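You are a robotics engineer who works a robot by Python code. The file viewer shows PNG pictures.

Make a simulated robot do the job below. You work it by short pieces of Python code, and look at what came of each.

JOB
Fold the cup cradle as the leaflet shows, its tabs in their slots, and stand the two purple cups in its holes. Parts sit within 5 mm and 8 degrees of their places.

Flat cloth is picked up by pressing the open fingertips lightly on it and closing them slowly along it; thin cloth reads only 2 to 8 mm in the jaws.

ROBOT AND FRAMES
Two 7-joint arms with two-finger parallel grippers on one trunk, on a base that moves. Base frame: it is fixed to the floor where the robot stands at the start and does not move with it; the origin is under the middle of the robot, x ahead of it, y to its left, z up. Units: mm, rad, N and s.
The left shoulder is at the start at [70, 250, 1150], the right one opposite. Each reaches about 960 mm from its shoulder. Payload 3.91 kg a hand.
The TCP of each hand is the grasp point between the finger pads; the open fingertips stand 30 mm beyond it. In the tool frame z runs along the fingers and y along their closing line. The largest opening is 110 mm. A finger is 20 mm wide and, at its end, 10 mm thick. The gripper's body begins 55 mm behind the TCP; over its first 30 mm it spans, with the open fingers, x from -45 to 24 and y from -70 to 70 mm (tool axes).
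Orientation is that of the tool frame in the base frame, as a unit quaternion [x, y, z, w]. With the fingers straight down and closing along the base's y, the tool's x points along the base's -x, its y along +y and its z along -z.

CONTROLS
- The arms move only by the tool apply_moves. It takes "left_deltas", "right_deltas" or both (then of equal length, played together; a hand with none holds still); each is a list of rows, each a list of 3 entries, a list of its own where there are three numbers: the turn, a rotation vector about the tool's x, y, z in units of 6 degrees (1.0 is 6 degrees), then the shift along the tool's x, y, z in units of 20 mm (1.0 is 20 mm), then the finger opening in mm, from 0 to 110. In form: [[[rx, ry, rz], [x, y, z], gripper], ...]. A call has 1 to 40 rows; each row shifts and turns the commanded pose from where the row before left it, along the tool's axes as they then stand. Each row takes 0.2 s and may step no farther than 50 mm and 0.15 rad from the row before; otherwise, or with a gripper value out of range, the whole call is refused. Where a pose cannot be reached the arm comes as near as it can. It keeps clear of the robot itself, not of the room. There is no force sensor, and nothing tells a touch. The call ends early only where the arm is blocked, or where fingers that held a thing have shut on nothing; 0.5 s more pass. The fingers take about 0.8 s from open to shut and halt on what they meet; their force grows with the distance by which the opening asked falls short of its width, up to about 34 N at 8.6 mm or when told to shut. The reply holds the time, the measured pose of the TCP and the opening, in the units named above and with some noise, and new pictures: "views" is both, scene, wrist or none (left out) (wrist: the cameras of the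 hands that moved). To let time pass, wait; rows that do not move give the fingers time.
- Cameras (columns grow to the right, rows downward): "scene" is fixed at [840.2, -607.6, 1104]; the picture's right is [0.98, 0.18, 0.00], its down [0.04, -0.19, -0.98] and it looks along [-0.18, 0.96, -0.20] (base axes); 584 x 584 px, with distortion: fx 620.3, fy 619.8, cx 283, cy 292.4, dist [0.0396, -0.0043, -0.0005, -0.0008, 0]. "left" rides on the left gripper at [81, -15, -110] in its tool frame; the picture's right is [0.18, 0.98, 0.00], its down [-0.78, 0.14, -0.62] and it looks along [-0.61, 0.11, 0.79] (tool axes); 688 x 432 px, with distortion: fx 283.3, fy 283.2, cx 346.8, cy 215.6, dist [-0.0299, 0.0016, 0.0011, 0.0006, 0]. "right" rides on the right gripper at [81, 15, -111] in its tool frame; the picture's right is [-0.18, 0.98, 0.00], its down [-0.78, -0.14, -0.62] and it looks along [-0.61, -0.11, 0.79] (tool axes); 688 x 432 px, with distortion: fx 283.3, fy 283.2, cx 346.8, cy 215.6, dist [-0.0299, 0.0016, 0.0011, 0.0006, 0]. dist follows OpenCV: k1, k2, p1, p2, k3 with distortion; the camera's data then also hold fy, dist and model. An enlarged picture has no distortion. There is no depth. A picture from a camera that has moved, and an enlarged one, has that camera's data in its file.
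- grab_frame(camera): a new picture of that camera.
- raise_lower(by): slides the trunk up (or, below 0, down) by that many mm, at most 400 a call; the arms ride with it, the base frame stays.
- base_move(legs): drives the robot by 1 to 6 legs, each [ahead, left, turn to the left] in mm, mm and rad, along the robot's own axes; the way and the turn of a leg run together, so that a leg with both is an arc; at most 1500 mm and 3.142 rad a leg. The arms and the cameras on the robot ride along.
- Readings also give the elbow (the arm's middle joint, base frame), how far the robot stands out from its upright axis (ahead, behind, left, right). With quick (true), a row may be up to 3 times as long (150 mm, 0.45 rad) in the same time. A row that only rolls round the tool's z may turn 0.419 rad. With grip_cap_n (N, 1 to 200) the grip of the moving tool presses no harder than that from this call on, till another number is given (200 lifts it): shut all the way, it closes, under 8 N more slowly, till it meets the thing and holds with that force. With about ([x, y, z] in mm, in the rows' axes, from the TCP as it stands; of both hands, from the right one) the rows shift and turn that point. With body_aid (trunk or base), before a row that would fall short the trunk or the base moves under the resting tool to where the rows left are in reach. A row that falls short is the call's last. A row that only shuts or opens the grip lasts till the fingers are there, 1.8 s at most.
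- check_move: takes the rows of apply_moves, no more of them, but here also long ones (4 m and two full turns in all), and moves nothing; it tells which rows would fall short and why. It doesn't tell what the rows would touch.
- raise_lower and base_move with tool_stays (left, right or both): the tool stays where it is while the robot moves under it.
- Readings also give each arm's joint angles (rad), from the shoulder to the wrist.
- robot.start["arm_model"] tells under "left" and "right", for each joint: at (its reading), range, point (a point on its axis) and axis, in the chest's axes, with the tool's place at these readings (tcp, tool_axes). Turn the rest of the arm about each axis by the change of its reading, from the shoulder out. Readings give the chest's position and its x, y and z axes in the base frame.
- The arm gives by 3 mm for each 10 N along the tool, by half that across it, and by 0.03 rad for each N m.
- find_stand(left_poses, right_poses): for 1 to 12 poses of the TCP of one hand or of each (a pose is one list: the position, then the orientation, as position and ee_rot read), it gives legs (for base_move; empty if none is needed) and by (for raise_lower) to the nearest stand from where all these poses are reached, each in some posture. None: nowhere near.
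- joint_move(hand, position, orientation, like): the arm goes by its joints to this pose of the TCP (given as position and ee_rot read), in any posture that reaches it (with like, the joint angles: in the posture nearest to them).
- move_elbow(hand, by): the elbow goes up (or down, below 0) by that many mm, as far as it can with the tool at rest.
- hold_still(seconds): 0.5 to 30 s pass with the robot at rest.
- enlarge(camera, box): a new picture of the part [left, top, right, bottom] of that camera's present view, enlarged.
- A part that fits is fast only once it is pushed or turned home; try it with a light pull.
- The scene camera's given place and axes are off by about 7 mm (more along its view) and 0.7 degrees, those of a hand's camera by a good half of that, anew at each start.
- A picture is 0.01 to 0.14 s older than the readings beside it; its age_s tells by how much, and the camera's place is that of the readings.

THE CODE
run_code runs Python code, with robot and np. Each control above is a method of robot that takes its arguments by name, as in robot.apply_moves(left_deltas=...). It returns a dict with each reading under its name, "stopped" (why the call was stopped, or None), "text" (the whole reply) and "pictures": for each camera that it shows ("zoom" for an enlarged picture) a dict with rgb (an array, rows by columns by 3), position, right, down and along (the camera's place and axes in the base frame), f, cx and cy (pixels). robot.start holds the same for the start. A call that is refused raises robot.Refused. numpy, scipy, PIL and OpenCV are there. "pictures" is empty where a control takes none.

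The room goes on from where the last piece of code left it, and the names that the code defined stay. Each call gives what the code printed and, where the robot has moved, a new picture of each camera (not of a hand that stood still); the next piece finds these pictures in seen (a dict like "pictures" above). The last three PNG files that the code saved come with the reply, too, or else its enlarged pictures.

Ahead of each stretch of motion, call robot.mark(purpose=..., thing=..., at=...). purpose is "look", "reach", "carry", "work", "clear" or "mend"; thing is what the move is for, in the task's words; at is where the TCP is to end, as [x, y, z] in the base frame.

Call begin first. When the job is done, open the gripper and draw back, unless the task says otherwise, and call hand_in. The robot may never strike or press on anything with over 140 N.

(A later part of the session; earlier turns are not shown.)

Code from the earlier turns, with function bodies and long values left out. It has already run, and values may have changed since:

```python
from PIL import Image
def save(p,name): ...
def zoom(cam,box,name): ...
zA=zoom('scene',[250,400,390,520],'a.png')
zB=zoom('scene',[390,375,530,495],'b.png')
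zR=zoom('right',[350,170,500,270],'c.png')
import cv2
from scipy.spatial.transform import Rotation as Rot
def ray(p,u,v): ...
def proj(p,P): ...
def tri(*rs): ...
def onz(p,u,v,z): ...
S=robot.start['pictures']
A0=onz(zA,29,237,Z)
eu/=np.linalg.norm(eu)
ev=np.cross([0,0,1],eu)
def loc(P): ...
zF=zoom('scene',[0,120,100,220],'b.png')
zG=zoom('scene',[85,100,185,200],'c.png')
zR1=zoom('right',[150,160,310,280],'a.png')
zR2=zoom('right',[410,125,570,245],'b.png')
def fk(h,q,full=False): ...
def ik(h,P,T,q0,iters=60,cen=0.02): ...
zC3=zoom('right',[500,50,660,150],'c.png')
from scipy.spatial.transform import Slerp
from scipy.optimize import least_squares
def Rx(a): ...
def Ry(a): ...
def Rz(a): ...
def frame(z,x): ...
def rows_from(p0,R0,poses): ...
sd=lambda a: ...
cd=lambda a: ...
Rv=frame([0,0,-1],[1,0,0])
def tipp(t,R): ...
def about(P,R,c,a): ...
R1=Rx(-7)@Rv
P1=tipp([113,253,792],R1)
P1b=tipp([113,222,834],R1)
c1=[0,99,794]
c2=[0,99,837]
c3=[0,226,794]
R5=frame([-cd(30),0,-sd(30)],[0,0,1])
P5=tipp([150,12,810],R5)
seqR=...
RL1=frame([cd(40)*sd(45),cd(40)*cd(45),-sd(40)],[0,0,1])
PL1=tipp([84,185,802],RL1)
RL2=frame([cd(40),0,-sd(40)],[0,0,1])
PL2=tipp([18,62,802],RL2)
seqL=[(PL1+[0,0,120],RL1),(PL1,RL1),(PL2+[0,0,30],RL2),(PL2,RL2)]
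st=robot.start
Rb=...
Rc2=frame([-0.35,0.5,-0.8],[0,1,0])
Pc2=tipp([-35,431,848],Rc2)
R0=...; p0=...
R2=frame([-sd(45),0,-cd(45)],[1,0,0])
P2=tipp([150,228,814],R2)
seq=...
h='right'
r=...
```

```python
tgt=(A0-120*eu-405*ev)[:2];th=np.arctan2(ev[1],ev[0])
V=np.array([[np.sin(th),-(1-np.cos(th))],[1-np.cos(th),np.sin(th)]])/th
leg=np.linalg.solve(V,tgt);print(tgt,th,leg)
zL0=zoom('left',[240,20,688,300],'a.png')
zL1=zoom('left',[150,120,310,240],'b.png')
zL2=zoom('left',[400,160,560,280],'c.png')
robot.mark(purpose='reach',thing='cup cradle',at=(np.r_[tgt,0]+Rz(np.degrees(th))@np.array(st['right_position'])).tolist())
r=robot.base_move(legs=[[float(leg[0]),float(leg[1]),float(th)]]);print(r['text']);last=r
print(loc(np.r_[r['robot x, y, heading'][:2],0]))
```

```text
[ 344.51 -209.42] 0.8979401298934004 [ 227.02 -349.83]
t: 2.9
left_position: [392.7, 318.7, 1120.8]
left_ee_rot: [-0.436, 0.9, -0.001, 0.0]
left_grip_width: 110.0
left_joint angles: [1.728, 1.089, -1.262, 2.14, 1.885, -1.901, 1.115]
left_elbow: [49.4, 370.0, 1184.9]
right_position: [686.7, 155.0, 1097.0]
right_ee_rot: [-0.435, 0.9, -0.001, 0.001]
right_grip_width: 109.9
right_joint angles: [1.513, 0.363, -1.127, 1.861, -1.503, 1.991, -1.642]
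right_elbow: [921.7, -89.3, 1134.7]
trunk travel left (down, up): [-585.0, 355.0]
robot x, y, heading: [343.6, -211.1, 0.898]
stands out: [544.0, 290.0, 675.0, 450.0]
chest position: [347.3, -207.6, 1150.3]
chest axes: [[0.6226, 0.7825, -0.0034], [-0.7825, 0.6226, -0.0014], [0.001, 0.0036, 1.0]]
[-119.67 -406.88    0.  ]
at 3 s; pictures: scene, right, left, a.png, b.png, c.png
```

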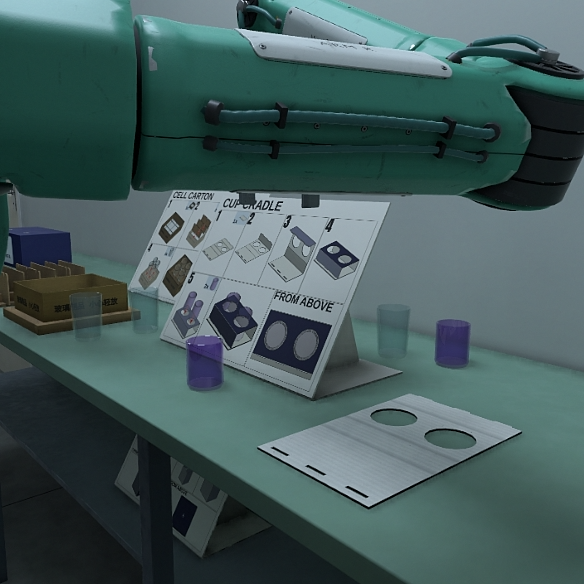

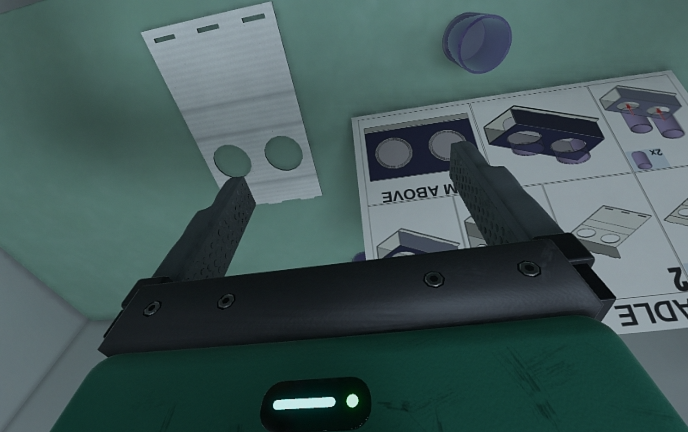

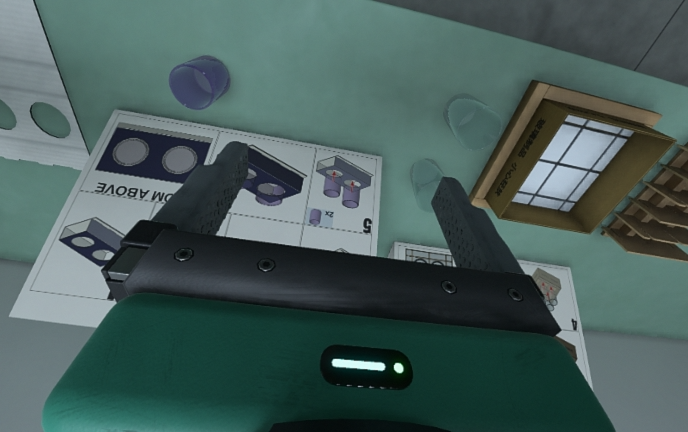

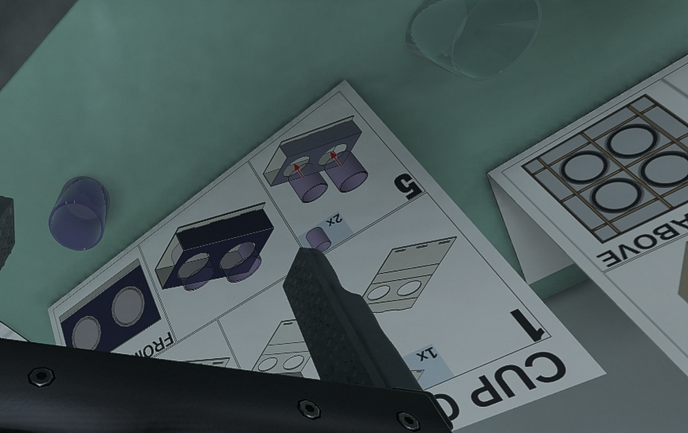

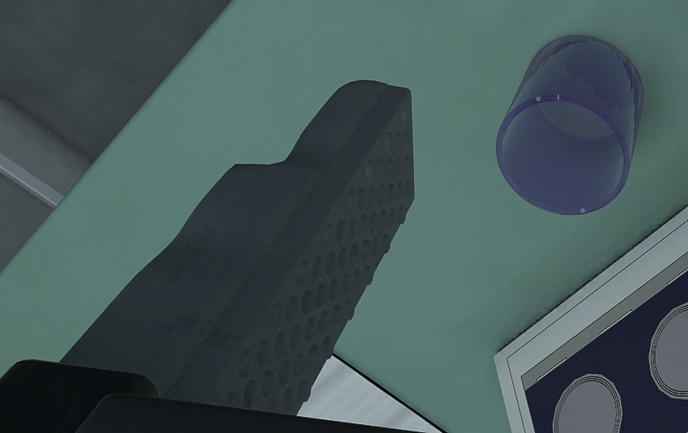

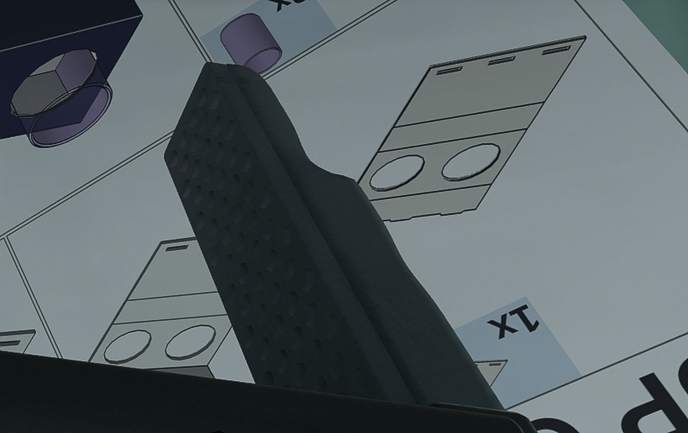

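```python
S2=dict(seen)
zR3=zoom('right',[125,0,315,120],'a.png')
zR4=zoom('right',[165,90,355,210],'b.png')
zR5=zoom('right',[340,0,688,220],'c.png')
```

```text
at 3 s; pictures: a.png, b.png, c.png
```

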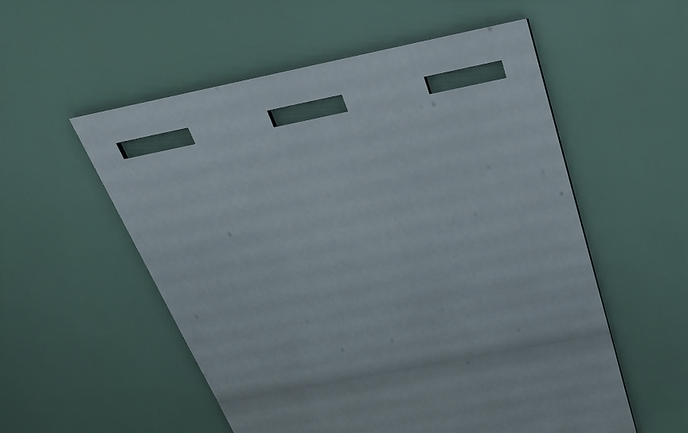

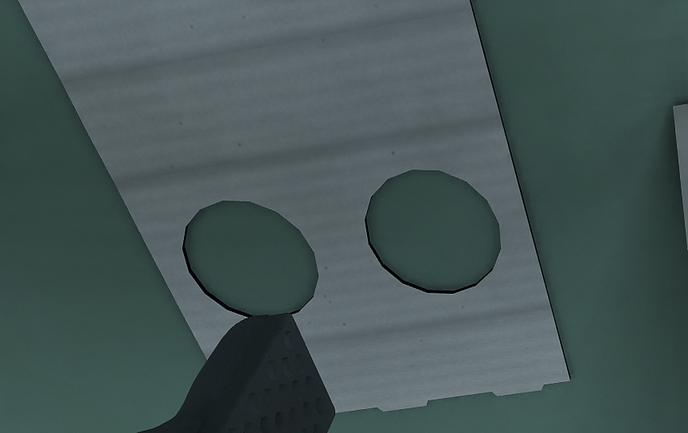

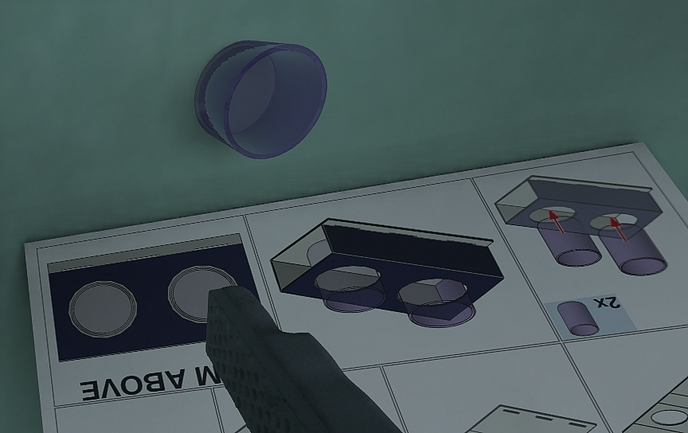

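```python
zL3=zoom('left',[0,40,250,200],'a.png')
zL4=zoom('left',[0,90,400,340],'b.png')
zS2=zoom('scene',[220,160,340,280],'c.png')
```

```text
at 3 s; pictures: a.png, b.png, c.png
```

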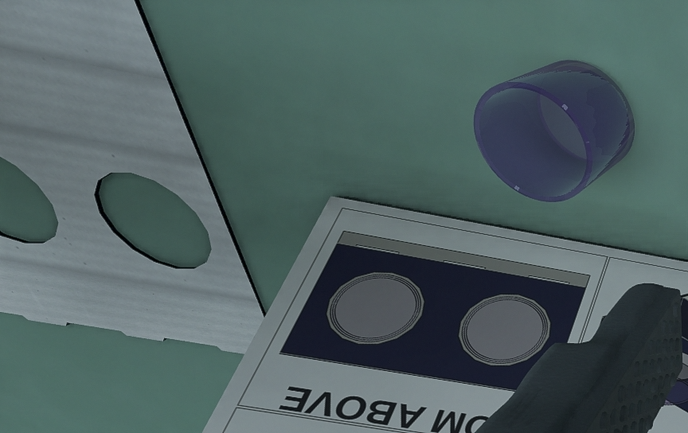

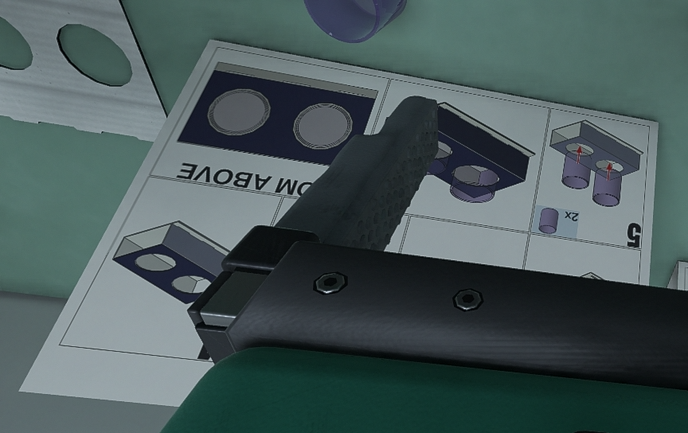

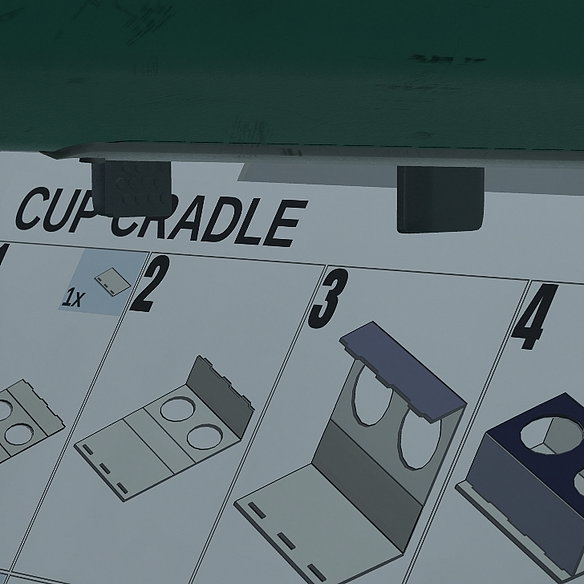

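```python
def pose(r,h): return np.array(r[h+'_position'],float),Rot.from_quat(r[h+'_ee_rot']).as_matrix()
CAL={c:np.zeros(6) for c in ('scene','left','right')}
def axes(p):
    M=np.stack([p['right'],p['down'],p['along']],1);U,_,Vt=np.linalg.svd(M);return U@Vt
def corr(p,c,x=None):
    x=CAL[c] if x is None else x
    M=axes(p);M2=M@Rot.from_rotvec(x[:3]).as_matrix()
    q=dict(p);q['position']=np.array(p['position'])+M@x[3:];q['right'],q['down'],q['along']=M2.T;return q
OBS=[]
def add(z,c,view,d):
    for k,v in d.items(): OBS.append((z,c,view,k,v))
add(zA,'scene','s',dict(bA=(29,237),bB=(495,487),b1=(85,242),b2=(165.5,272),b3=(229,318),b4=(319.5,352),b5=(394,404),b6=(496.5,444),bd1=(173,268),bd2=(499,365),bd3=(529,150)))
add(zB,'scene','s',dict(bD=(82,119),bt1=(123,128),bt2=(180,147),bt3=(273,178),bt4=(335,197)))
add(zR,'right','r0',dict(bA=(291.5,76),bB=(69,347),b1=(293,110.5),b2=(259,165),b3=(208.5,211),b4=(179,260),b5=(133.5,300.5),b6=(109,343),bd1=(267,167),bd2=(192,330),bd3=(497,296)))
add(zR3,'right','r1',dict(bA=(526,18.5),bB=(69,119),b1=(502,60),b2=(428.5,94.5),b3=(342,94.5),b4=(273.5,127.5),b5=(189,127.5),b6=(124,159),bd1=(433.5,104),bd2=(229.5,234)))
add(zR4,'right','r1',dict(bD=(570,380),bt1=(541,390),bt2=(496,396),bt3=(427,406),bt4=(383,412),bd3=(393,153)))
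add(zR5,'right','r1',dict(LR=(24,242),LL=(641,142),Lf=(59,361)))
add(zL3,'left','l1',dict(LR=(331,196),Lf=(280,353),bt2=(163,341),bt3=(106,329.5),bt4=(66,325),bd3=(113,156)))
add(zL4,'left','l1',dict(LL=(658,122),LTR=(19,391)))
add(zL0,'left','l0',dict(LL=(343.5,80),LTL=(606,374)))
add(zL1,'left','l0',dict(LR=(494,355)))
add(S['scene'],'scene','s',dict(LTR=(390,202.5),LR=(312,397.5)))
FIX=[] # picture, camera, view, world point, pixel, sigma
def tool_from_cam(p,h):
    M=axes(p);s=1 if h=='right' else -1
    return M,s
def addfix(z,c,view,r,h,d,sig):
    P,R=pose(r,h)
    for t,px in d: FIX.append((z,c,view,P+R@np.array(t,float),px,sig))
addfix(zR1,'right',None,st,'right',[((10,-55,30),(397,61)),((-10,-55,30),(441,162))],0.5)
addfix(zR2,'right',None,st,'right',[((10,55,30),(199,70)),((-10,55,30),(193,188))],0.5)
addfix(zL1,'left',None,st,'left',[((10,-55,30),(411,88)),((-10,-55,30),(414,200))],0.5)
addfix(zL2,'left',None,st,'left',[((10,55,30),(207,62)),((-10,55,30),(164,157))],0.5)
addfix(zF,'scene',None,st,'right',[((10,55,30),(403,527)),((-10,55,30),(502,527))],0.6)
addfix(zG,'scene',None,st,'left',[((10,55,30),(351,482)),((-10,55,30),(419,483))],0.6)
addfix(zS2,'scene',None,last,'right',[((10,55,30),(104,216)),((-10,55,30),(172,218)),((10,-55,30),(398,233))],0.6)
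def bundle(verbose=True):
    names=sorted({o[3] for o in OBS});views=sorted({o[2] for o in OBS if o[1]!='scene'})
    X0=[tri(*[ray(corr(z,c),*px) for z,c,v,k,px in OBS if k==n])[0] for n in names]
    cams=['scene','left','right'];nv=len(views)
    def un(x): return {c:x[6*i:6*i+6] for i,c in enumerate(cams)},{v:x[18+6*i:24+6*i] for i,v in enumerate(views)},x[18+6*nv],dict(zip(names,x[19+6*nv:].reshape(-1,3)))
    def f(x):
        C,Vw,zb,X=un(x);res=[]
        for z,c,v,k,px in OBS:
            res+=list((proj(corr(z,c,C[c]+Vw.get(v,0)),X[k])[0]-px)/(1.0 if 'dist' not in z else 0.6))
        for z,c,v,P,px,sg in FIX:
            res+=list((proj(corr(z,c,C[c]),P)[0]-px)/z['f']*np.linalg.norm(P-z['position'])/sg)
        for k in names:
            if k[0]=='b':res.append((X[k][2]-zb)/0.05)
        for c in cams:
            s=1 if c=='scene' else .55;res+=list(C[c][:3]/(0.01*s))+list(C[c][3:]/(6*s))
        for v in views: res+=list(Vw[v][:3]/0.001)+list(Vw[v][3:]/0.3)
        return np.array(res)
    x0=np.r_[np.concatenate([CAL[c] for c in cams]),np.zeros(6*nv),794,np.ravel(X0)]
    s=least_squares(f,x0,loss='soft_l1',f_scale=2,x_scale='jac');C,Vw,zb,X=un(s.x)
    sdv=np.sqrt(np.diag(np.linalg.inv(s.jac.T@s.jac)))
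    if verbose:
        rr=s.fun[:2*(len(OBS)+len(FIX))].reshape(-1,2)
        print('rms',np.sqrt((rr**2).mean()),[(OBS[i][2:4] if i<len(OBS) else ('fix',i-len(OBS)),rr[i].round(1).tolist()) for i in range(len(rr)) if np.abs(rr[i]).max()>1.5])
        for c in cams: print(c,np.degrees(C[c][:3]),C[c][3:])
        for v in views: print(v,Vw[v][:3]*1000,Vw[v][3:])
        print('zb',zb,sdv[18+6*nv])
    CAL.update(C);return zb,X,Vw
Zb,X,Vw=bundle()
for k,v in X.items(): print(k,v,loc(v))
```

```text
code16:56: RuntimeWarning: invalid value encountered in sqrt
  sdv=np.sqrt(np.diag(np.linalg.inv(s.jac.T@s.jac)))
rms 5.044239535102271 [(('r0', 'bB'), [0.0, 2.3]), (('r1', 'bt2'), [-1.6, -0.8]), (('r1', 'bt3'), [-2.5, -1.0]), (('r1', 'bd3'), [1.5, 0.4]), (('r1', 'LR'), [14.8, 5.2]), (('r1', 'LL'), [-0.4, -1.7]), (('r1', 'Lf'), [0.4, 2.2]), (('l1', 'LR'), [-2.2, 1.9]), (('l1', 'bt2'), [7.3, 0.4]), (('l1', 'bt3'), [1.8, 1.7]), (('l1', 'bt4'), [2.3, 0.4]), (('l1', 'bd3'), [-53.1, -17.3]), (('l1', 'LL'), [-1.1, 2.4]), (('l0', 'LR'), [-1.2, -1.6]), (('s', 'LTR'), [-0.8, 12.8]), (('s', 'LR'), [-1.4, 6.7]), (('fix', 1), [2.2, 0.8]), (('fix', 2), [-1.8, -0.4]), (('fix', 3), [-1.6, 0.6]), (('fix', 4), [1.1, -2.0]), (('fix', 10), [-1.5, 0.1]), (('fix', 12), [3.9, -0.2]), (('fix', 13), [0.1, -2.2]), (('fix', 14), [-2.2, -0.7])]
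scene [ 0.47 -0.42 -0.02] [ 2.45 -3.48  7.1 ]
left [ 0.45  2.34 -0.48] [-6.87  0.92  0.35]
right [ 0.26 -0.25 -0.24] [0.4  1.44 7.41]
l0 [ 2.02 -0.8   0.47] [-0.11 -0.24 -0.08]
l1 [-1.62  1.21 -1.33] [-0.02  0.34  0.04]
r0 [-1.76  0.65 -0.48] [ 0.05  0.19 -0.07]
r1 [ 4.16 -0.7   0.5 ] [ 0.04 -0.36 -0.23]
zb 804.0218462219823 0.8376761605256865
LL [394.69 470.08 790.59] [-504.24  157.68  790.59]
LR [724.05 206.68 796.2 ] [-82.5  156.95 796.2 ]
LTL [ 282.35   64.52 1345.72] [-339.34 -229.5  1345.72]
LTR [ 819.86  324.15 1053.07] [ -80.79  308.52 1053.07]
Lf [758.71 256.63 871.68] [-86.53 217.62 871.68]
b1 [703.17  36.49 804.02] [  7.23  10.83 804.02]
b2 [727.86  22.4  804.02] [ 35.32  15.21 804.02]
b3 [747.99   0.06 804.02] [ 64.98  10.28 804.02]
b4 [772.7  -13.92 804.03] [ 93.02  14.75 804.03]
b5 [792.84 -36.2  804.02] [122.66   9.87 804.02]
b6 [817.53 -50.19 804.02] [150.69  14.33 804.02]
bA [687.8   36.67 804.02] [ -4.9    1.4  804.02]
bB [818.14 -68.81 804.01] [162.77   0.15 804.01]
bD [856.77 244.32 804.02] [ -2.18 269.1  804.02]
bd1 [729.29  25.18 804.02] [ 34.7   18.27 804.02]
bd2 [815.96 -12.37 804.02] [125.89  42.92 804.02]
bd3 [817.46 122.03 804.01] [ 43.31 148.96 804.01]
bt1 [870.12 237.57 804.02] [ 12.47 272.14 804.02]
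bt2 [887.79 222.64 804.03] [ 35.6  271.48 804.03]
bt3 [915.1  200.64 804.03] [ 70.67 271.29 804.03]
bt4 [932.51 187.23 804.03] [ 92.64 271.65 804.03]
at 3 s; pictures: none, as the robot has not moved
```

```python
zS3=zoom('scene',[235,295,355,415],'a.png')
zS4=zoom('scene',[150,180,410,410],'b.png')
zR6=zoom('right',[340,95,480,195],'c.png')
```

```text
at 3 s; pictures: a.png, b.png, c.png
```

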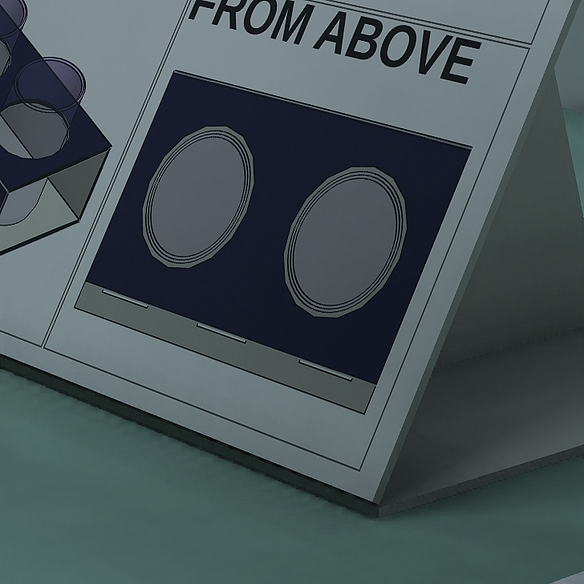

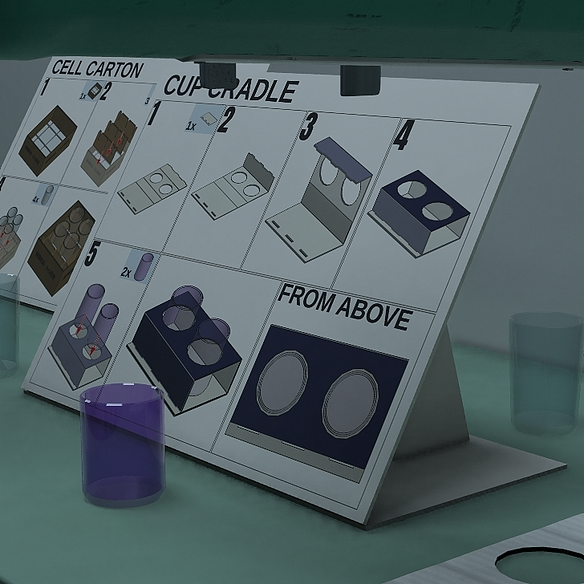

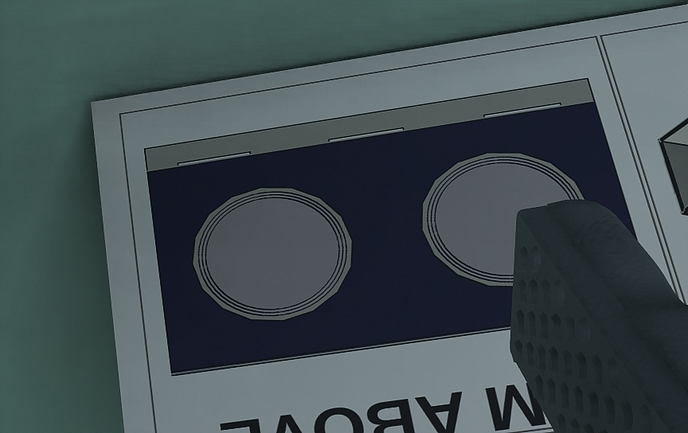

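```python
OBS=[o for o in OBS if o[3] not in('LR','LL','LTR','LTL','Lf') and not(o[2]=='l1' and o[3] in('bd3','bt2','bt3','bt4')) and o[3] not in('bt1','bt2','bt3','bt4')]
add(zS3,'scene','s',dict(Fc=(360,470),Pa=(364,413),Pb=(75,308),Lf=(472,146)))
add(zR6,'right','r1',dict(Fc=(120,114),Pa=(145,148.5),Pb=(588,78.5),Lf=(172,376)))
add(zL3,'left','l1',dict(Fc=(342,208),Pa=(343,231),Pb=(590,275),Lf=(280,353)))
add(zL1,'left','l0',dict(Fc=(507,358),Pa=(520,373)))
add(zC3,'right','r0',dict(Pb=(447,323)))
add(zS4,'scene','s',dict(LTR=(537,84),LL=(20,389)))
add(zL4,'left','l1',dict(LL=(658,122),LTR=(19,391)))
add(zL0,'left','l0',dict(LL=(343.5,80)))
add(zR5,'right','r1',dict(LL=(641,142)))
for c in CAL: CAL[c]=np.zeros(6)
Zb,X,Vw=bundle()
for k,v in X.items(): print(k,v,loc(v))
for z in (zR,zR1,zR2,zC3,zR3,zR4,zR5,zR6): print(z['position'],np.round(z['along'],4).tolist(),np.round(z['right'],4).tolist())
```

```text
rms 0.7293802951893229 [(('r0', 'bB'), [0.1, 1.8]), (('l0', 'Pa'), [0.5, 2.1]), (('s', 'LL'), [1.6, -0.8]), (('fix', 1), [1.6, 0.5]), (('fix', 2), [-2.0, 0.1]), (('fix', 3), [-1.9, 1.1]), (('fix', 12), [3.4, 0.1]), (('fix', 13), [-0.5, -1.8]), (('fix', 14), [-3.0, -0.4])]
scene [ 0.58 -0.41 -0.15] [ 2.95 -1.95  5.71]
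left [-0.18  0.19 -0.34] [-0.09 -0.65 -1.02]
right [ 0.14 -0.19 -0.42] [0.46 1.06 7.46]
l0 [-0.55  0.79 -0.12] [ 0.13  0.1  -0.05]
l1 [ 0.41 -0.43  0.01] [-0.03 -0.06 -0.1 ]
r0 [-1.56  0.41 -0.74] [0.07 0.14 0.04]
r1 [ 3.78 -0.05  0.52] [ 0.2  -0.41 -0.39]
zb 803.2820942645618 0.7468369883403821
Fc [722.49 203.14 811.94] [-81.52 153.21 811.94]
LL [402.42 457.42 805.  ] [-490.3  152.6  805. ]
LTR [ 819.94  311.27 1065.37] [ -72.7   298.5  1065.37]
Lf [748.05 245.32 896.97] [-87.82 202.12 896.97]
Pa [721.92 213.07 825.34] [-88.15 160.62 825.34]
Pb [615.94 299.46 824.83] [-224.87  162.14  824.83]
b1 [703.97  37.01 803.28] [  7.53  11.75 803.28]
b2 [728.74  22.98 803.28] [ 35.65  16.21 803.28]
b3 [748.96   0.65 803.28] [ 65.37  11.35 803.28]
b4 [773.75 -13.28 803.29] [ 93.45  15.9  803.29]
b5 [793.96 -35.56 803.28] [123.14  11.08 803.28]
b6 [818.75 -49.51 803.28] [151.21  15.61 803.28]
bA [688.57  37.14 803.28] [ -4.59   2.25 803.28]
bB [819.37 -68.17 803.27] [163.33   1.41 803.27]
bD [857.82 246.34 803.28] [ -2.61 271.33 803.28]
bd1 [730.16  25.77 803.28] [ 35.02  19.28 803.28]
bd2 [817.11 -11.6  803.28] [126.31  44.24 803.28]
bd3 [818.44 122.52 803.28] [ 43.76 149.96 803.28]
[ 417.8  -23.3 1207.2] [0.6043, -0.112, -0.7888] [0.1796, 0.9838, -0.0021]
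[ 417.8  -23.3 1207.2] [0.6043, -0.112, -0.7888] [0.1796, 0.9838, -0.0021]
[ 417.8  -23.3 1207.2] [0.6043, -0.112, -0.7888] [0.1796, 0.9838, -0.0021]
[ 417.8  -23.3 1207.2] [0.6043, -0.112, -0.7888] [0.1796, 0.9838, -0.0021]
[ 626.6  101.4 1207.2] [0.4636, 0.4048, -0.7881] [-0.6604, 0.7509, -0.0027]
[ 626.6  101.4 1207.2] [0.4636, 0.4048, -0.7881] [-0.6604, 0.7509, -0.0027]
[ 626.6  101.4 1207.2] [0.4636, 0.4048, -0.7881] [-0.6604, 0.7509, -0.0027]
[ 626.6  101.4 1207.2] [0.4636, 0.4048, -0.7881] [-0.6604, 0.7509, -0.0027]
at 3 s; pictures: none, as the robot has not moved
```

```python
from scipy.ndimage import map_coordinates,gaussian_filter1d
def setframe(A,B,D):
    global O,RL
    a=np.arctan2(*(B-A)[1::-1]);b=np.arctan2(*(D-A)[1::-1])-np.pi/2
    O=np.array([A[0],A[1],0.]);RL=Rz(np.degrees(0.4*a+0.6*b));print('yaw',np.degrees([a,b]))
setframe(X['bA'],X['bB'],X['bD'])
W=lambda p:O+np.asarray(p,float)@RL.T
loc=lambda P:(np.asarray(P,float)-O)@RL
def rect(p,z,u0,u1,v0,v1,s):
    uu,vv=np.meshgrid(np.arange(u0,u1,1/s),np.arange(v1,v0,-1/s))
    px=proj(p,W(np.stack([uu.ravel(),vv.ravel(),np.full(uu.size,z)],1))).reshape(*uu.shape,2).astype(np.float32)
    return cv2.remap(np.asarray(p['rgb']).astype(np.uint8),px[...,0],px[...,1],cv2.INTER_LINEAR)
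def samp(p,Pl):
    px=proj(p,W(Pl));g=np.asarray(p['rgb']).astype(float)
    return np.stack([map_coordinates(g[...,c],[px[:,1],px[:,0]],order=1,cval=np.nan) for c in range(3)],1)
pr3=corr(zR3,'right',CAL['right']+Vw['r1']);pr4=corr(zR4,'right',CAL['right']+Vw['r1'])
def prof(p,u0,u1,v0,v1):
    vs=np.arange(v0,v1,0.1);us=np.linspace(u0,u1,30);uu,vv=np.meshgrid(us,vs)
    return vs,np.nanmean(samp(p,np.stack([uu.ravel(),vv.ravel(),np.full(uu.size,Zb)],1))[:,0].reshape(uu.shape),1)
for nm,p,u0,u1,v0,v1 in [('c1',pr3,20,150,88,110),('c1',pr4,20,150,88,110),('c2',pr4,20,150,132,152),('c3',pr4,10,100,218,240),('c1',corr(zA,'scene'),10,80,88,110),('c2',corr(zB,'scene'),90,160,132,152),('c3',corr(zB,'scene'),20,160,218,240)]:
    vs,g=prof(p,u0,u1,v0,v1);print(nm,vs[np.argmin(gaussian_filter1d(g,10))])
for nm,p,u0,u1,v0,v1 in [('front',pr3,20,150,-4,4),('slot a',pr3,74,94,6,11.5),('slot b',pr3,74,94,12,18),('edge',pr4,46,66,262,276),('tab',pr4,76,92,262,276),('edge',corr(zB,'scene'),46,66,262,276),('edge',corr(zB,'scene'),103,123,262,276),('tab',corr(zB,'scene'),76,92,262,276)]:
    vs,g=prof(p,u0,u1,v0,v1);print(nm,vs[np.argmax(np.abs(gaussian_filter1d(g,3,order=1)))])
im=np.hstack([np.maximum(rect(pr3,Zb,-10,180,-10,285,3),rect(pr4,Zb,-10,180,-10,285,3)),np.maximum(rect(corr(zA,'scene'),Zb,-10,180,-10,285,3),rect(corr(zB,'scene'),Zb,-10,180,-10,285,3))])
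Image.fromarray(np.clip(im*1.6,0,255).astype(np.uint8)).save('a.png')
```

```text
yaw [-38.84 -38.97]
c1 99.29999999999936
c1 99.39999999999935
c2 141.49999999999946
c3 228.4999999999994
c1 99.39999999999935
c2 141.89999999999944
c3 229.59999999999934
front 0.1000000000000032
slot a 9.299999999999988
slot b 14.299999999999992
edge 268.7000000000015
tab 271.7000000000022
edge 270.4000000000019
edge 270.50000000000193
tab 273.4000000000026
at 3 s; pictures: a.png
```

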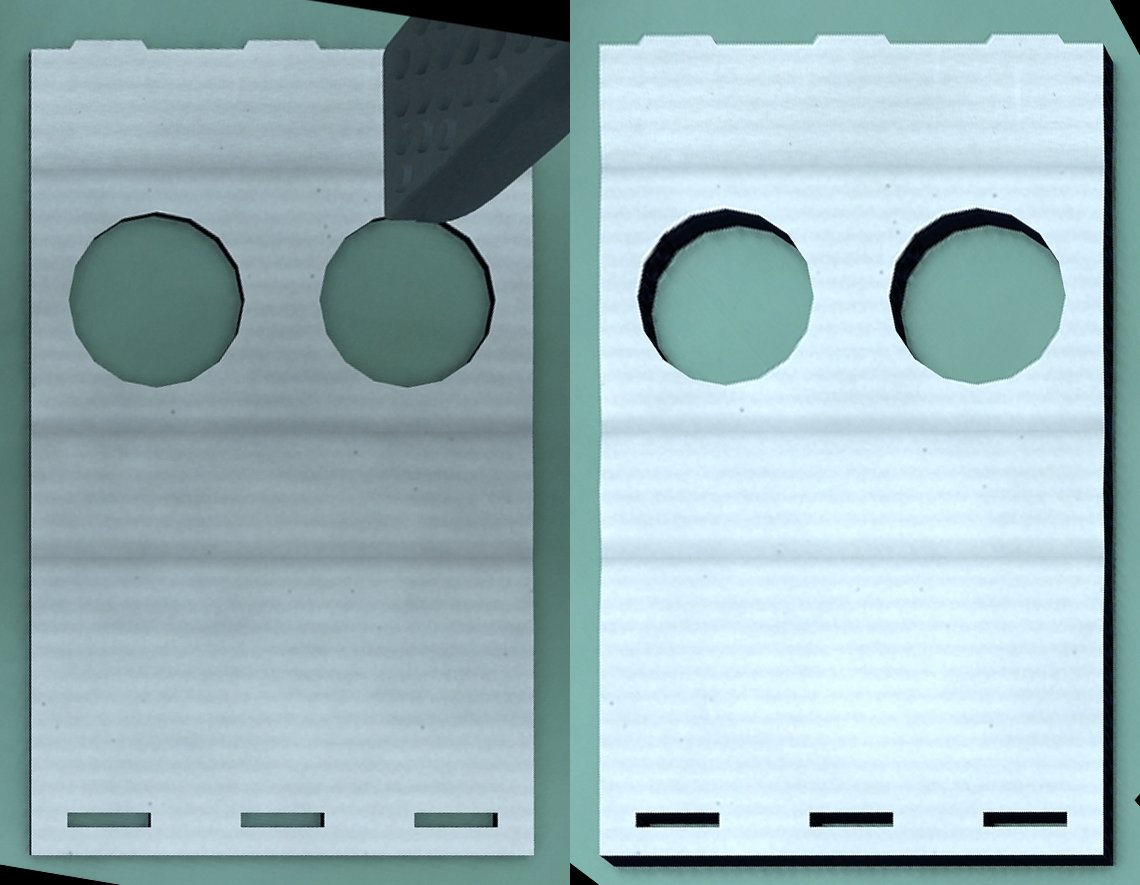

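```python
from scipy.interpolate import PchipInterpolator
CMD={h:pose(last,h) for h in('left','right')};GR={'left':110.,'right':110.}
def cmdL(h): P,R=CMD[h];return loc(P),RL.T@R
def meas(r,h): P,R=pose(r,h);return loc(P),RL.T@R
def path(h,wps,n=None,vmax=35,wmax=0.13,ease=0.5):
    # wps: (P,R,g) in the blank's frame; returns sampled poses
    P0,R0=cmdL(h);Ps=np.array([P0]+[w[0] for w in wps]);Rs=Rot.from_matrix([R0]+[w[1] for w in wps]);gs=[GR[h]]+[w[2] for w in wps]
    c=np.array([max(np.linalg.norm(Ps[i+1]-Ps[i])/vmax,(Rs[i].inv()*Rs[i+1]).magnitude()/wmax,1e-3) for i in range(len(wps))])
    s=np.r_[0,np.cumsum(c)]
    if n is None:n=int(np.ceil(s[-1]+2*ease*min(2,s[-1]/3)))
    wt=np.ones(n)
    if ease and n>=4: wt[0]=wt[-1]=0.35;wt[1]=wt[-2]=0.75 if n>=6 else 1
    t=np.minimum(np.cumsum(wt)/wt.sum()*s[-1],s[-1])
    Pi=PchipInterpolator(s,Ps)(t);Ri=Slerp(s,Rs)(t).as_matrix()
    return [(Pi[i],Ri[i],gs[min(np.searchsorted(s,t[i]-1e-9),len(wps))]) for i in range(n)]
def mkrows(**tr):
    n=max(len(t) for t in tr.values());out={};ws={}
    for h,t in tr.items():
        t=list(t)+[t[-1]]*(n-len(t));ws[h]=[(W(P),RL@R,g) for P,R,g in t];out[h+'_deltas']=rows_from(*CMD[h],ws[h])
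    return out,ws
def check(**tr):
    a,_=mkrows(**tr)
    for k,v in a.items(): print(k,len(v),'max step',round(max(np.linalg.norm(x[1])*20 for x in v),1),round(max(np.linalg.norm(x[0])*np.radians(6) for x in v),3))
    r=robot.check_move(**a);print(r['text']);return 'every row' in r['text']
def show(r):
    for h in('left','right'):
        P,R=meas(r,h);Pc,Rc=cmdL(h)
        print(h,'tcp',P,'tip',P+30*R[:,2],'err',P-Pc,'rot err deg',np.degrees(Rot.from_matrix(R@Rc.T).as_rotvec()),'g',r[h+'_grip_width'],'elbow',loc(r[h+'_elbow']).round(),'q',np.array(r[h+'_joint angles']))
    print('t',r['t'],'chest',r['chest position'],'stopped',r['stopped'])
def go(purpose=None,thing=None,kw={},quiet=False,**tr):
    global last
    a,ws=mkrows(**tr)
    if purpose: robot.mark(purpose=purpose,thing=thing,at=ws['right' if 'right' in ws else 'left'][-1][0].tolist())
    r=robot.apply_moves(**a,**kw);last=r
    for h in ws: CMD[h]=ws[h][-1][:2];GR[h]=ws[h][-1][2]
    if r['stopped']: print('STOPPED',r['text'])
    if not quiet: show(r)
    return r
def hold_R(el,az): return frame([cd(el)*cd(az),cd(el)*sd(az),-sd(el)],[0,0,1])
def at_point(pt,R,tp): return np.array(pt,float)-R@np.array(tp,float)
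RL1=hold_R(36,45);PL1=at_point([84,188,Zb],RL1,[-10,0,30])
G1=36;R1=Rx(-7)@Rv;print(R1)
P1=at_point([113,269.5,Zb-1.3],R1,[0,-G1/2,30])
Pr,Rr=cmdL('right');Ph=P1+[0,6,70]
tR=path('right',[(Pr+(Ph-Pr)*[.45,.3,.15],Rz(-90)@Rr,G1),(Pr+(Ph-Pr)*[.85,.7,.5],Rz(-180)@Rr,G1),(Ph,R1,G1)],wmax=0.145)
tL=path('left',[(PL1+[-35,-35,65],RL1,0)],n=len(tR))
check(left=tL,right=tR)
for P,R,g in tL[::5]: print(P,'wrist',P-190*R[:,2],'cam',P+R@[81,-15,-110])
```

```text
[[ 1.    0.    0.  ]
 [ 0.   -0.99 -0.12]
 [ 0.    0.12 -0.99]]
left_deltas 35 max step 15.3 0.073
right_deltas 35 max step 11.9 0.142
left hand would fall short: row 33, 34, 35 (row 33: the arm would meet the robot's body; short by 6.0 mm and 0.035 rad; another posture of the arm reaches the last pose; with body_aid the robot looks for a place from which the rows are in reach)
[-402.41   34.31 1118.41] wrist [-404.95   35.34 1308.39] cam [-386.2   -45.55 1229.07]
[-339.02   49.59 1085.96] wrist [-372.56   57.22 1272.82] cam [-318.24  -17.18 1204.26]
[-272.29   65.68 1051.81] wrist [-337.99   69.62 1230.04] cam [-252.49   13.79 1177.51]
[-205.56   81.77 1017.65] wrist [-298.75   71.59 1182.92] cam [-192.54   43.95 1149.13]
[-138.83   97.85  983.49] wrist [-251.16   65.02 1133.17] cam [-137.48   71.43 1118.35]
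[-72.11 113.94 949.34] wrist [-192.7    52.92 1082.89] cam [ -85.76   94.71 1084.73]
[ -5.38 130.02 915.18] wrist [-122.24   39.05 1034.2 ] cam [ -35.38  112.84 1048.19]
at 3 s; pictures: scene
```

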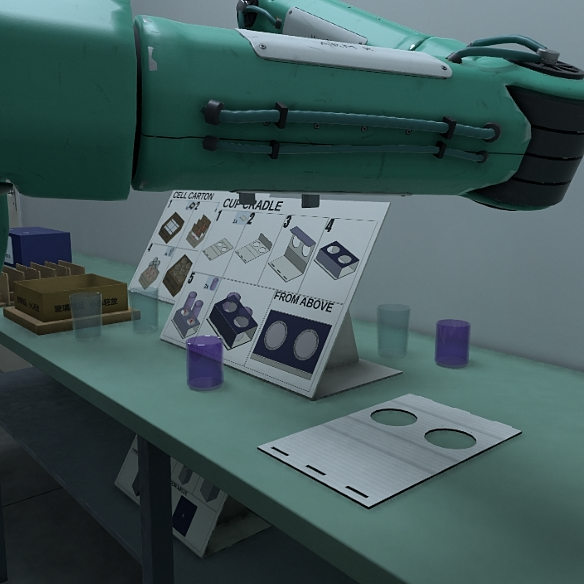

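```python
def simq(h,tr,every=6):
    q=np.array(last[h+'_joint angles']);Cp=np.array(last['chest position']);Ca=np.array(last['chest axes']).T
    for i,(P,R,g) in enumerate(tr):
        q,ep,er,el,mg=ik(h,Ca.T@(W(P)-Cp),Ca.T@RL@R,q,7)
        if i%every==every-1 or i==len(tr)-1: print('   ',i,q,round(ep,1),loc(Cp+Ca@el).round())
for el,az in ((40,30),(45,30),(45,22),(40,22),(50,35)):
    RL1=hold_R(el,az);PL1=at_point([84,188,Zb],RL1,[-10,0,30])
    RL2=hold_R(45,0);PL2=at_point([12,62,Zb],RL2,[-10,0,30])
    tL=path('left',[(PL1+[-35,-25,65],RL1,0)],n=len(tR))+[(PL1,RL1,0),(PL2+[0,0,30],RL2,0),(PL2,RL2,0)]
    print(el,az);check(left=tL,right=tR);simq('left',tL,18)
```

```text
40 30
left_deltas 38 max step 141.4 0.531
right_deltas 38 max step 11.9 0.142
every row is in reach
    17 [ 1.53  0.74 -1.47  2.01  1.75 -1.16  2.26] 0.0 [-619.  -34. 1141.]
    35 [ 0.51 -0.12 -0.73  1.56  0.48 -1.15  2.91] 0.0 [-302. -133.  813.]
    37 [ 0.47  0.11 -0.76  1.85  0.91 -1.43  2.57] 0.0 [-392. -149.  801.]
45 30
left_deltas 38 max step 143.2 0.524
right_deltas 38 max step 11.9 0.142
every row is in reach
    17 [ 1.56  0.72 -1.49  2.    1.73 -1.2   2.3 ] 0.0 [-611.  -28. 1148.]
    35 [ 0.54 -0.15 -0.72  1.53  0.45 -1.26  2.92] 0.0 [-289. -125.  821.]
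    37 [ 0.44  0.08 -0.73  1.85  0.88 -1.46  2.54] 0.0 [-381. -158.  795.]
45 22
left_deltas 38 max step 144.2 0.384
right_deltas 38 max step 11.9 0.142
every row is in reach
    17 [ 1.56  0.71 -1.49  1.97  1.78 -1.23  2.21] 0.0 [-607.  -25. 1148.]
    35 [ 0.68 -0.04 -0.87  1.49  0.7  -1.18  2.9 ] 0.0 [-333.  -80.  848.]
    37 [ 0.55  0.19 -0.87  1.85  0.98 -1.33  2.64] 0.0 [-422. -123.  820.]
40 22
left_deltas 38 max step 142.6 0.394
right_deltas 38 max step 11.9 0.142
every row is in reach
    17 [ 1.54  0.73 -1.47  1.98  1.8  -1.19  2.17] 0.0 [-614.  -31. 1141.]
    35 [ 0.66  0.   -0.88  1.51  0.73 -1.07  2.89] 0.0 [-348.  -86.  842.]
    37 [ 0.58  0.21 -0.91  1.85  1.   -1.29  2.67] 0.0 [-432. -114.  828.]
50 35
left_deltas 38 max step 144.7 0.617
right_deltas 38 max step 11.9 0.142
every row is in reach
    17 [ 1.58  0.7  -1.5   2.01  1.69 -1.23  2.39] 0.0 [-605.  -24. 1154.]
    35 [ 0.51 -0.25 -0.66  1.51  0.29 -1.37  2.95] 0.0 [-252. -138.  823.]
    37 [ 0.37  0.   -0.64  1.85  0.81 -1.55  2.47] 0.0 [-350. -180.  784.]
at 3 s; pictures: scene
```

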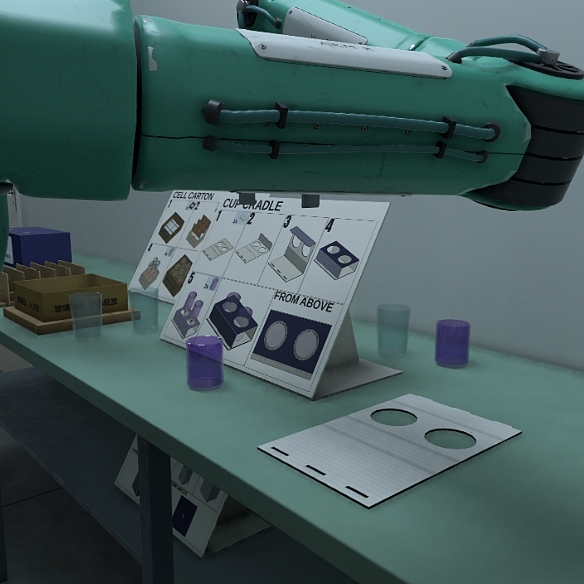

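```python
def hold_R(el,az): return frame([cd(el)*cd(az),cd(el)*sd(az),-sd(el)],[0,0,-1])
RL1=hold_R(50,35);PL1=at_point([84,188,Zb],RL1,[10,0,30])
RL2=hold_R(47,0);PL2=at_point([9,62,Zb],RL2,[10,0,30])
tL=path('left',[(PL1+[-25,-20,55],RL1,0)],n=len(tR))
P1e=P1+[0,-30,39]
check(left=tL+[(PL1,RL1,0),(PL1,RL1,0),(PL2+[0,0,30],RL2,0),(PL2,RL2,0)],right=tR+[(P1,R1,G1),(P1e,R1,G1)])
simq('left',tL+[(PL1,RL1,0),(PL2+[0,0,30],RL2,0),(PL2,RL2,0)],9);simq('right',tR,9)
for P,R,g in tL[::5]: print(P,'wrist',P-190*R[:,2],'cam',P+R@[81,-15,-110])
```

```text
left_deltas 39 max step 145.9 0.613
right_deltas 39 max step 70.3 0.142
every row is in reach
    8 [ 1.68  0.89 -1.4   2.18  1.66 -1.61  1.08] 0.0 [-661.  -77. 1184.]
    17 [ 1.58  0.63 -1.5   2.11  1.36 -1.36  1.02] 0.0 [-583.   -8. 1155.]
    26 [ 1.46  0.38 -1.58  1.92  1.07 -1.13  0.88] 0.0 [-493.   35. 1107.]
    35 [ 1.27  0.1  -1.66  1.51  0.88 -0.84  0.65] 0.0 [-385.   41. 1032.]
    37 [ 1.35  0.37 -1.8   1.85  1.33 -0.59 -0.08] 0.0 [-491.   27. 1062.]
    8 [ 1.67  0.55 -1.38  1.83 -1.42  1.78 -0.69] 0.0 [ 331.   12. 1189.]
    17 [ 1.72  0.67 -1.58  1.73 -1.44  1.64  0.35] 0.0 [ 371.  -14. 1199.]
    26 [ 1.68  0.67 -1.71  1.55 -1.46  1.54  1.45] 0.0 [ 368.  -10. 1184.]
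    34 [ 1.6   0.6  -1.77  1.36 -1.42  1.48  2.31] 0.0 [ 347.    5. 1157.]
[-402.27   34.54 1118.34] wrist [-403.28   33.41 1308.34] cam [-387.78  -47.1  1227.94]
[-336.95   52.87 1084.99] wrist [-348.19   34.99 1273.81] cam [-339.05  -39.39 1186.82]
[-268.19   72.17 1049.88] wrist [-292.38   38.5  1235.31] cam [-288.61  -27.97 1141.75]
[-199.43   91.47 1014.78] wrist [-238.4    44.39 1194.68] cam [-238.49  -12.91 1095.17]
[-130.67  110.77  979.67] wrist [-185.77   53.09 1152.11] cam [-188.1     5.92 1047.44]
[-61.91 130.07 944.56] wrist [-134.     64.91 1107.84] cam [-136.87   28.54  998.96]
[  6.85 149.37 909.46] wrist [ -82.54   80.11 1062.14] cam [-84.23  54.84 950.14]
at 3 s; pictures: scene
```

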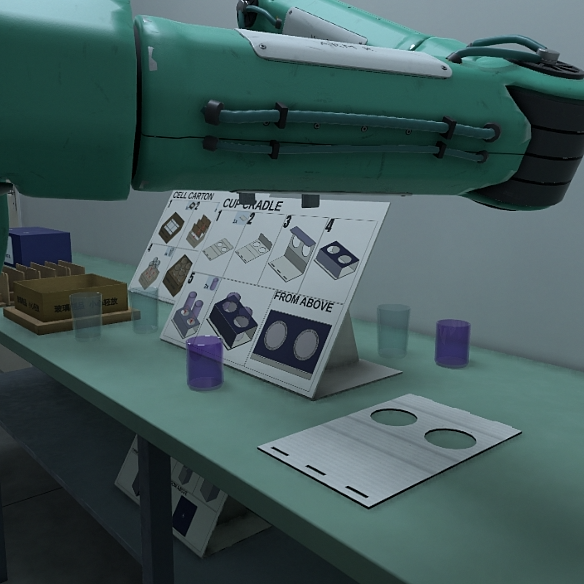

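```python
r=go('reach','cup cradle',left=tL,right=tR)
```

```text
left tcp [ 52.81 160.2  888.6 ] tip [ 68.65 171.14 865.59] err [ 3.33 -1.14  0.91] rot err deg [-0.1   0.03 -0.25] g 0.2 elbow [-416.   43. 1046.] q [ 1.3   0.18 -1.57  1.7   0.89 -0.98  0.67]
right tcp [117.04 261.16 902.9 ] tip [116.96 257.44 873.13] err [ 4.04 -0.13 -1.05] rot err deg [-0.12  0.17  0.15] g 35.5 elbow [ 354.   -0. 1153.] q [ 1.59  0.62 -1.75  1.39 -1.44  1.5   2.32]
t 11.0 chest [350.5, -207.8, 1150.9] stopped None
at 11 s; pictures: scene, right, left
```

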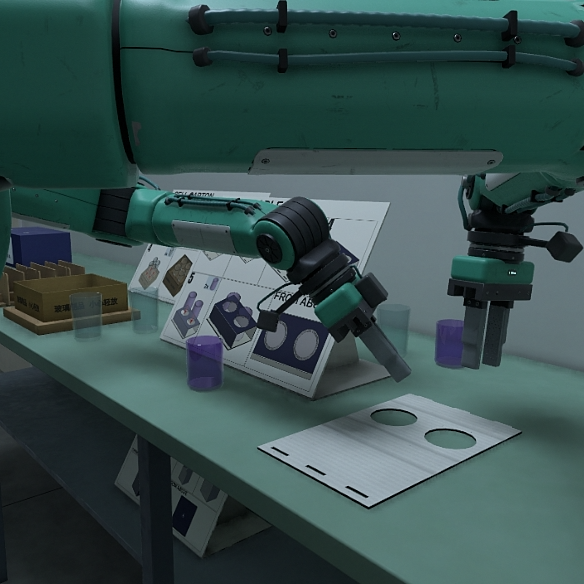

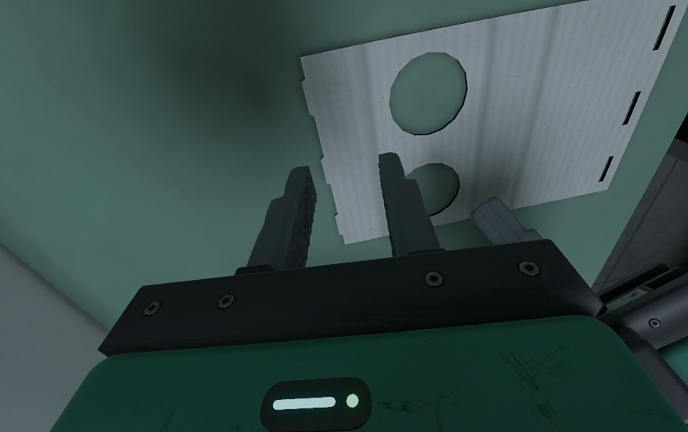

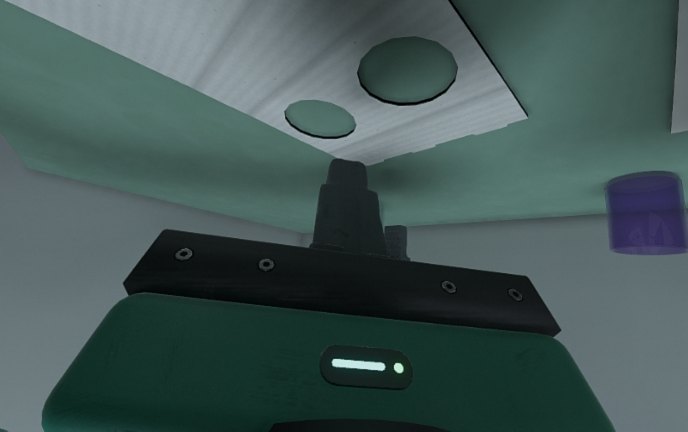

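```python
rH=last
zR7=zoom('right',[270,35,490,255],'a.png')
zR8=zoom('right',[500,0,688,200],'b.png')
zL5=zoom('left',[265,10,545,185],'c.png')
```

```text
at 11 s; pictures: a.png, b.png, c.png
```

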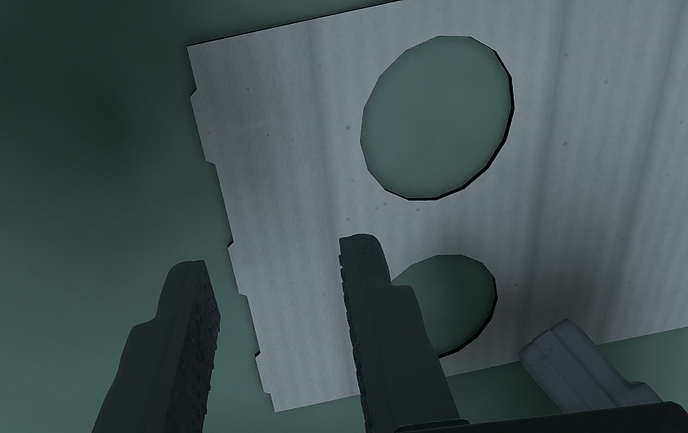

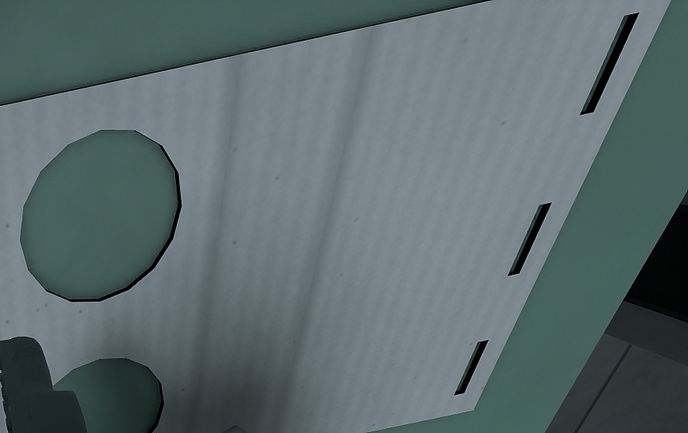

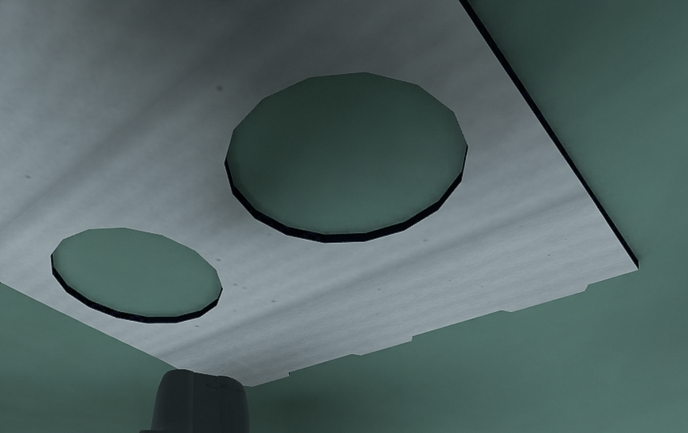

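```python
zS5=zoom('scene',[430,295,530,395],'a.png')
zS6=zoom('scene',[240,220,430,410],'b.png')
zL6=zoom('left',[548,160,688,270],'c.png')
```

```text
at 11 s; pictures: a.png, b.png, c.png
```

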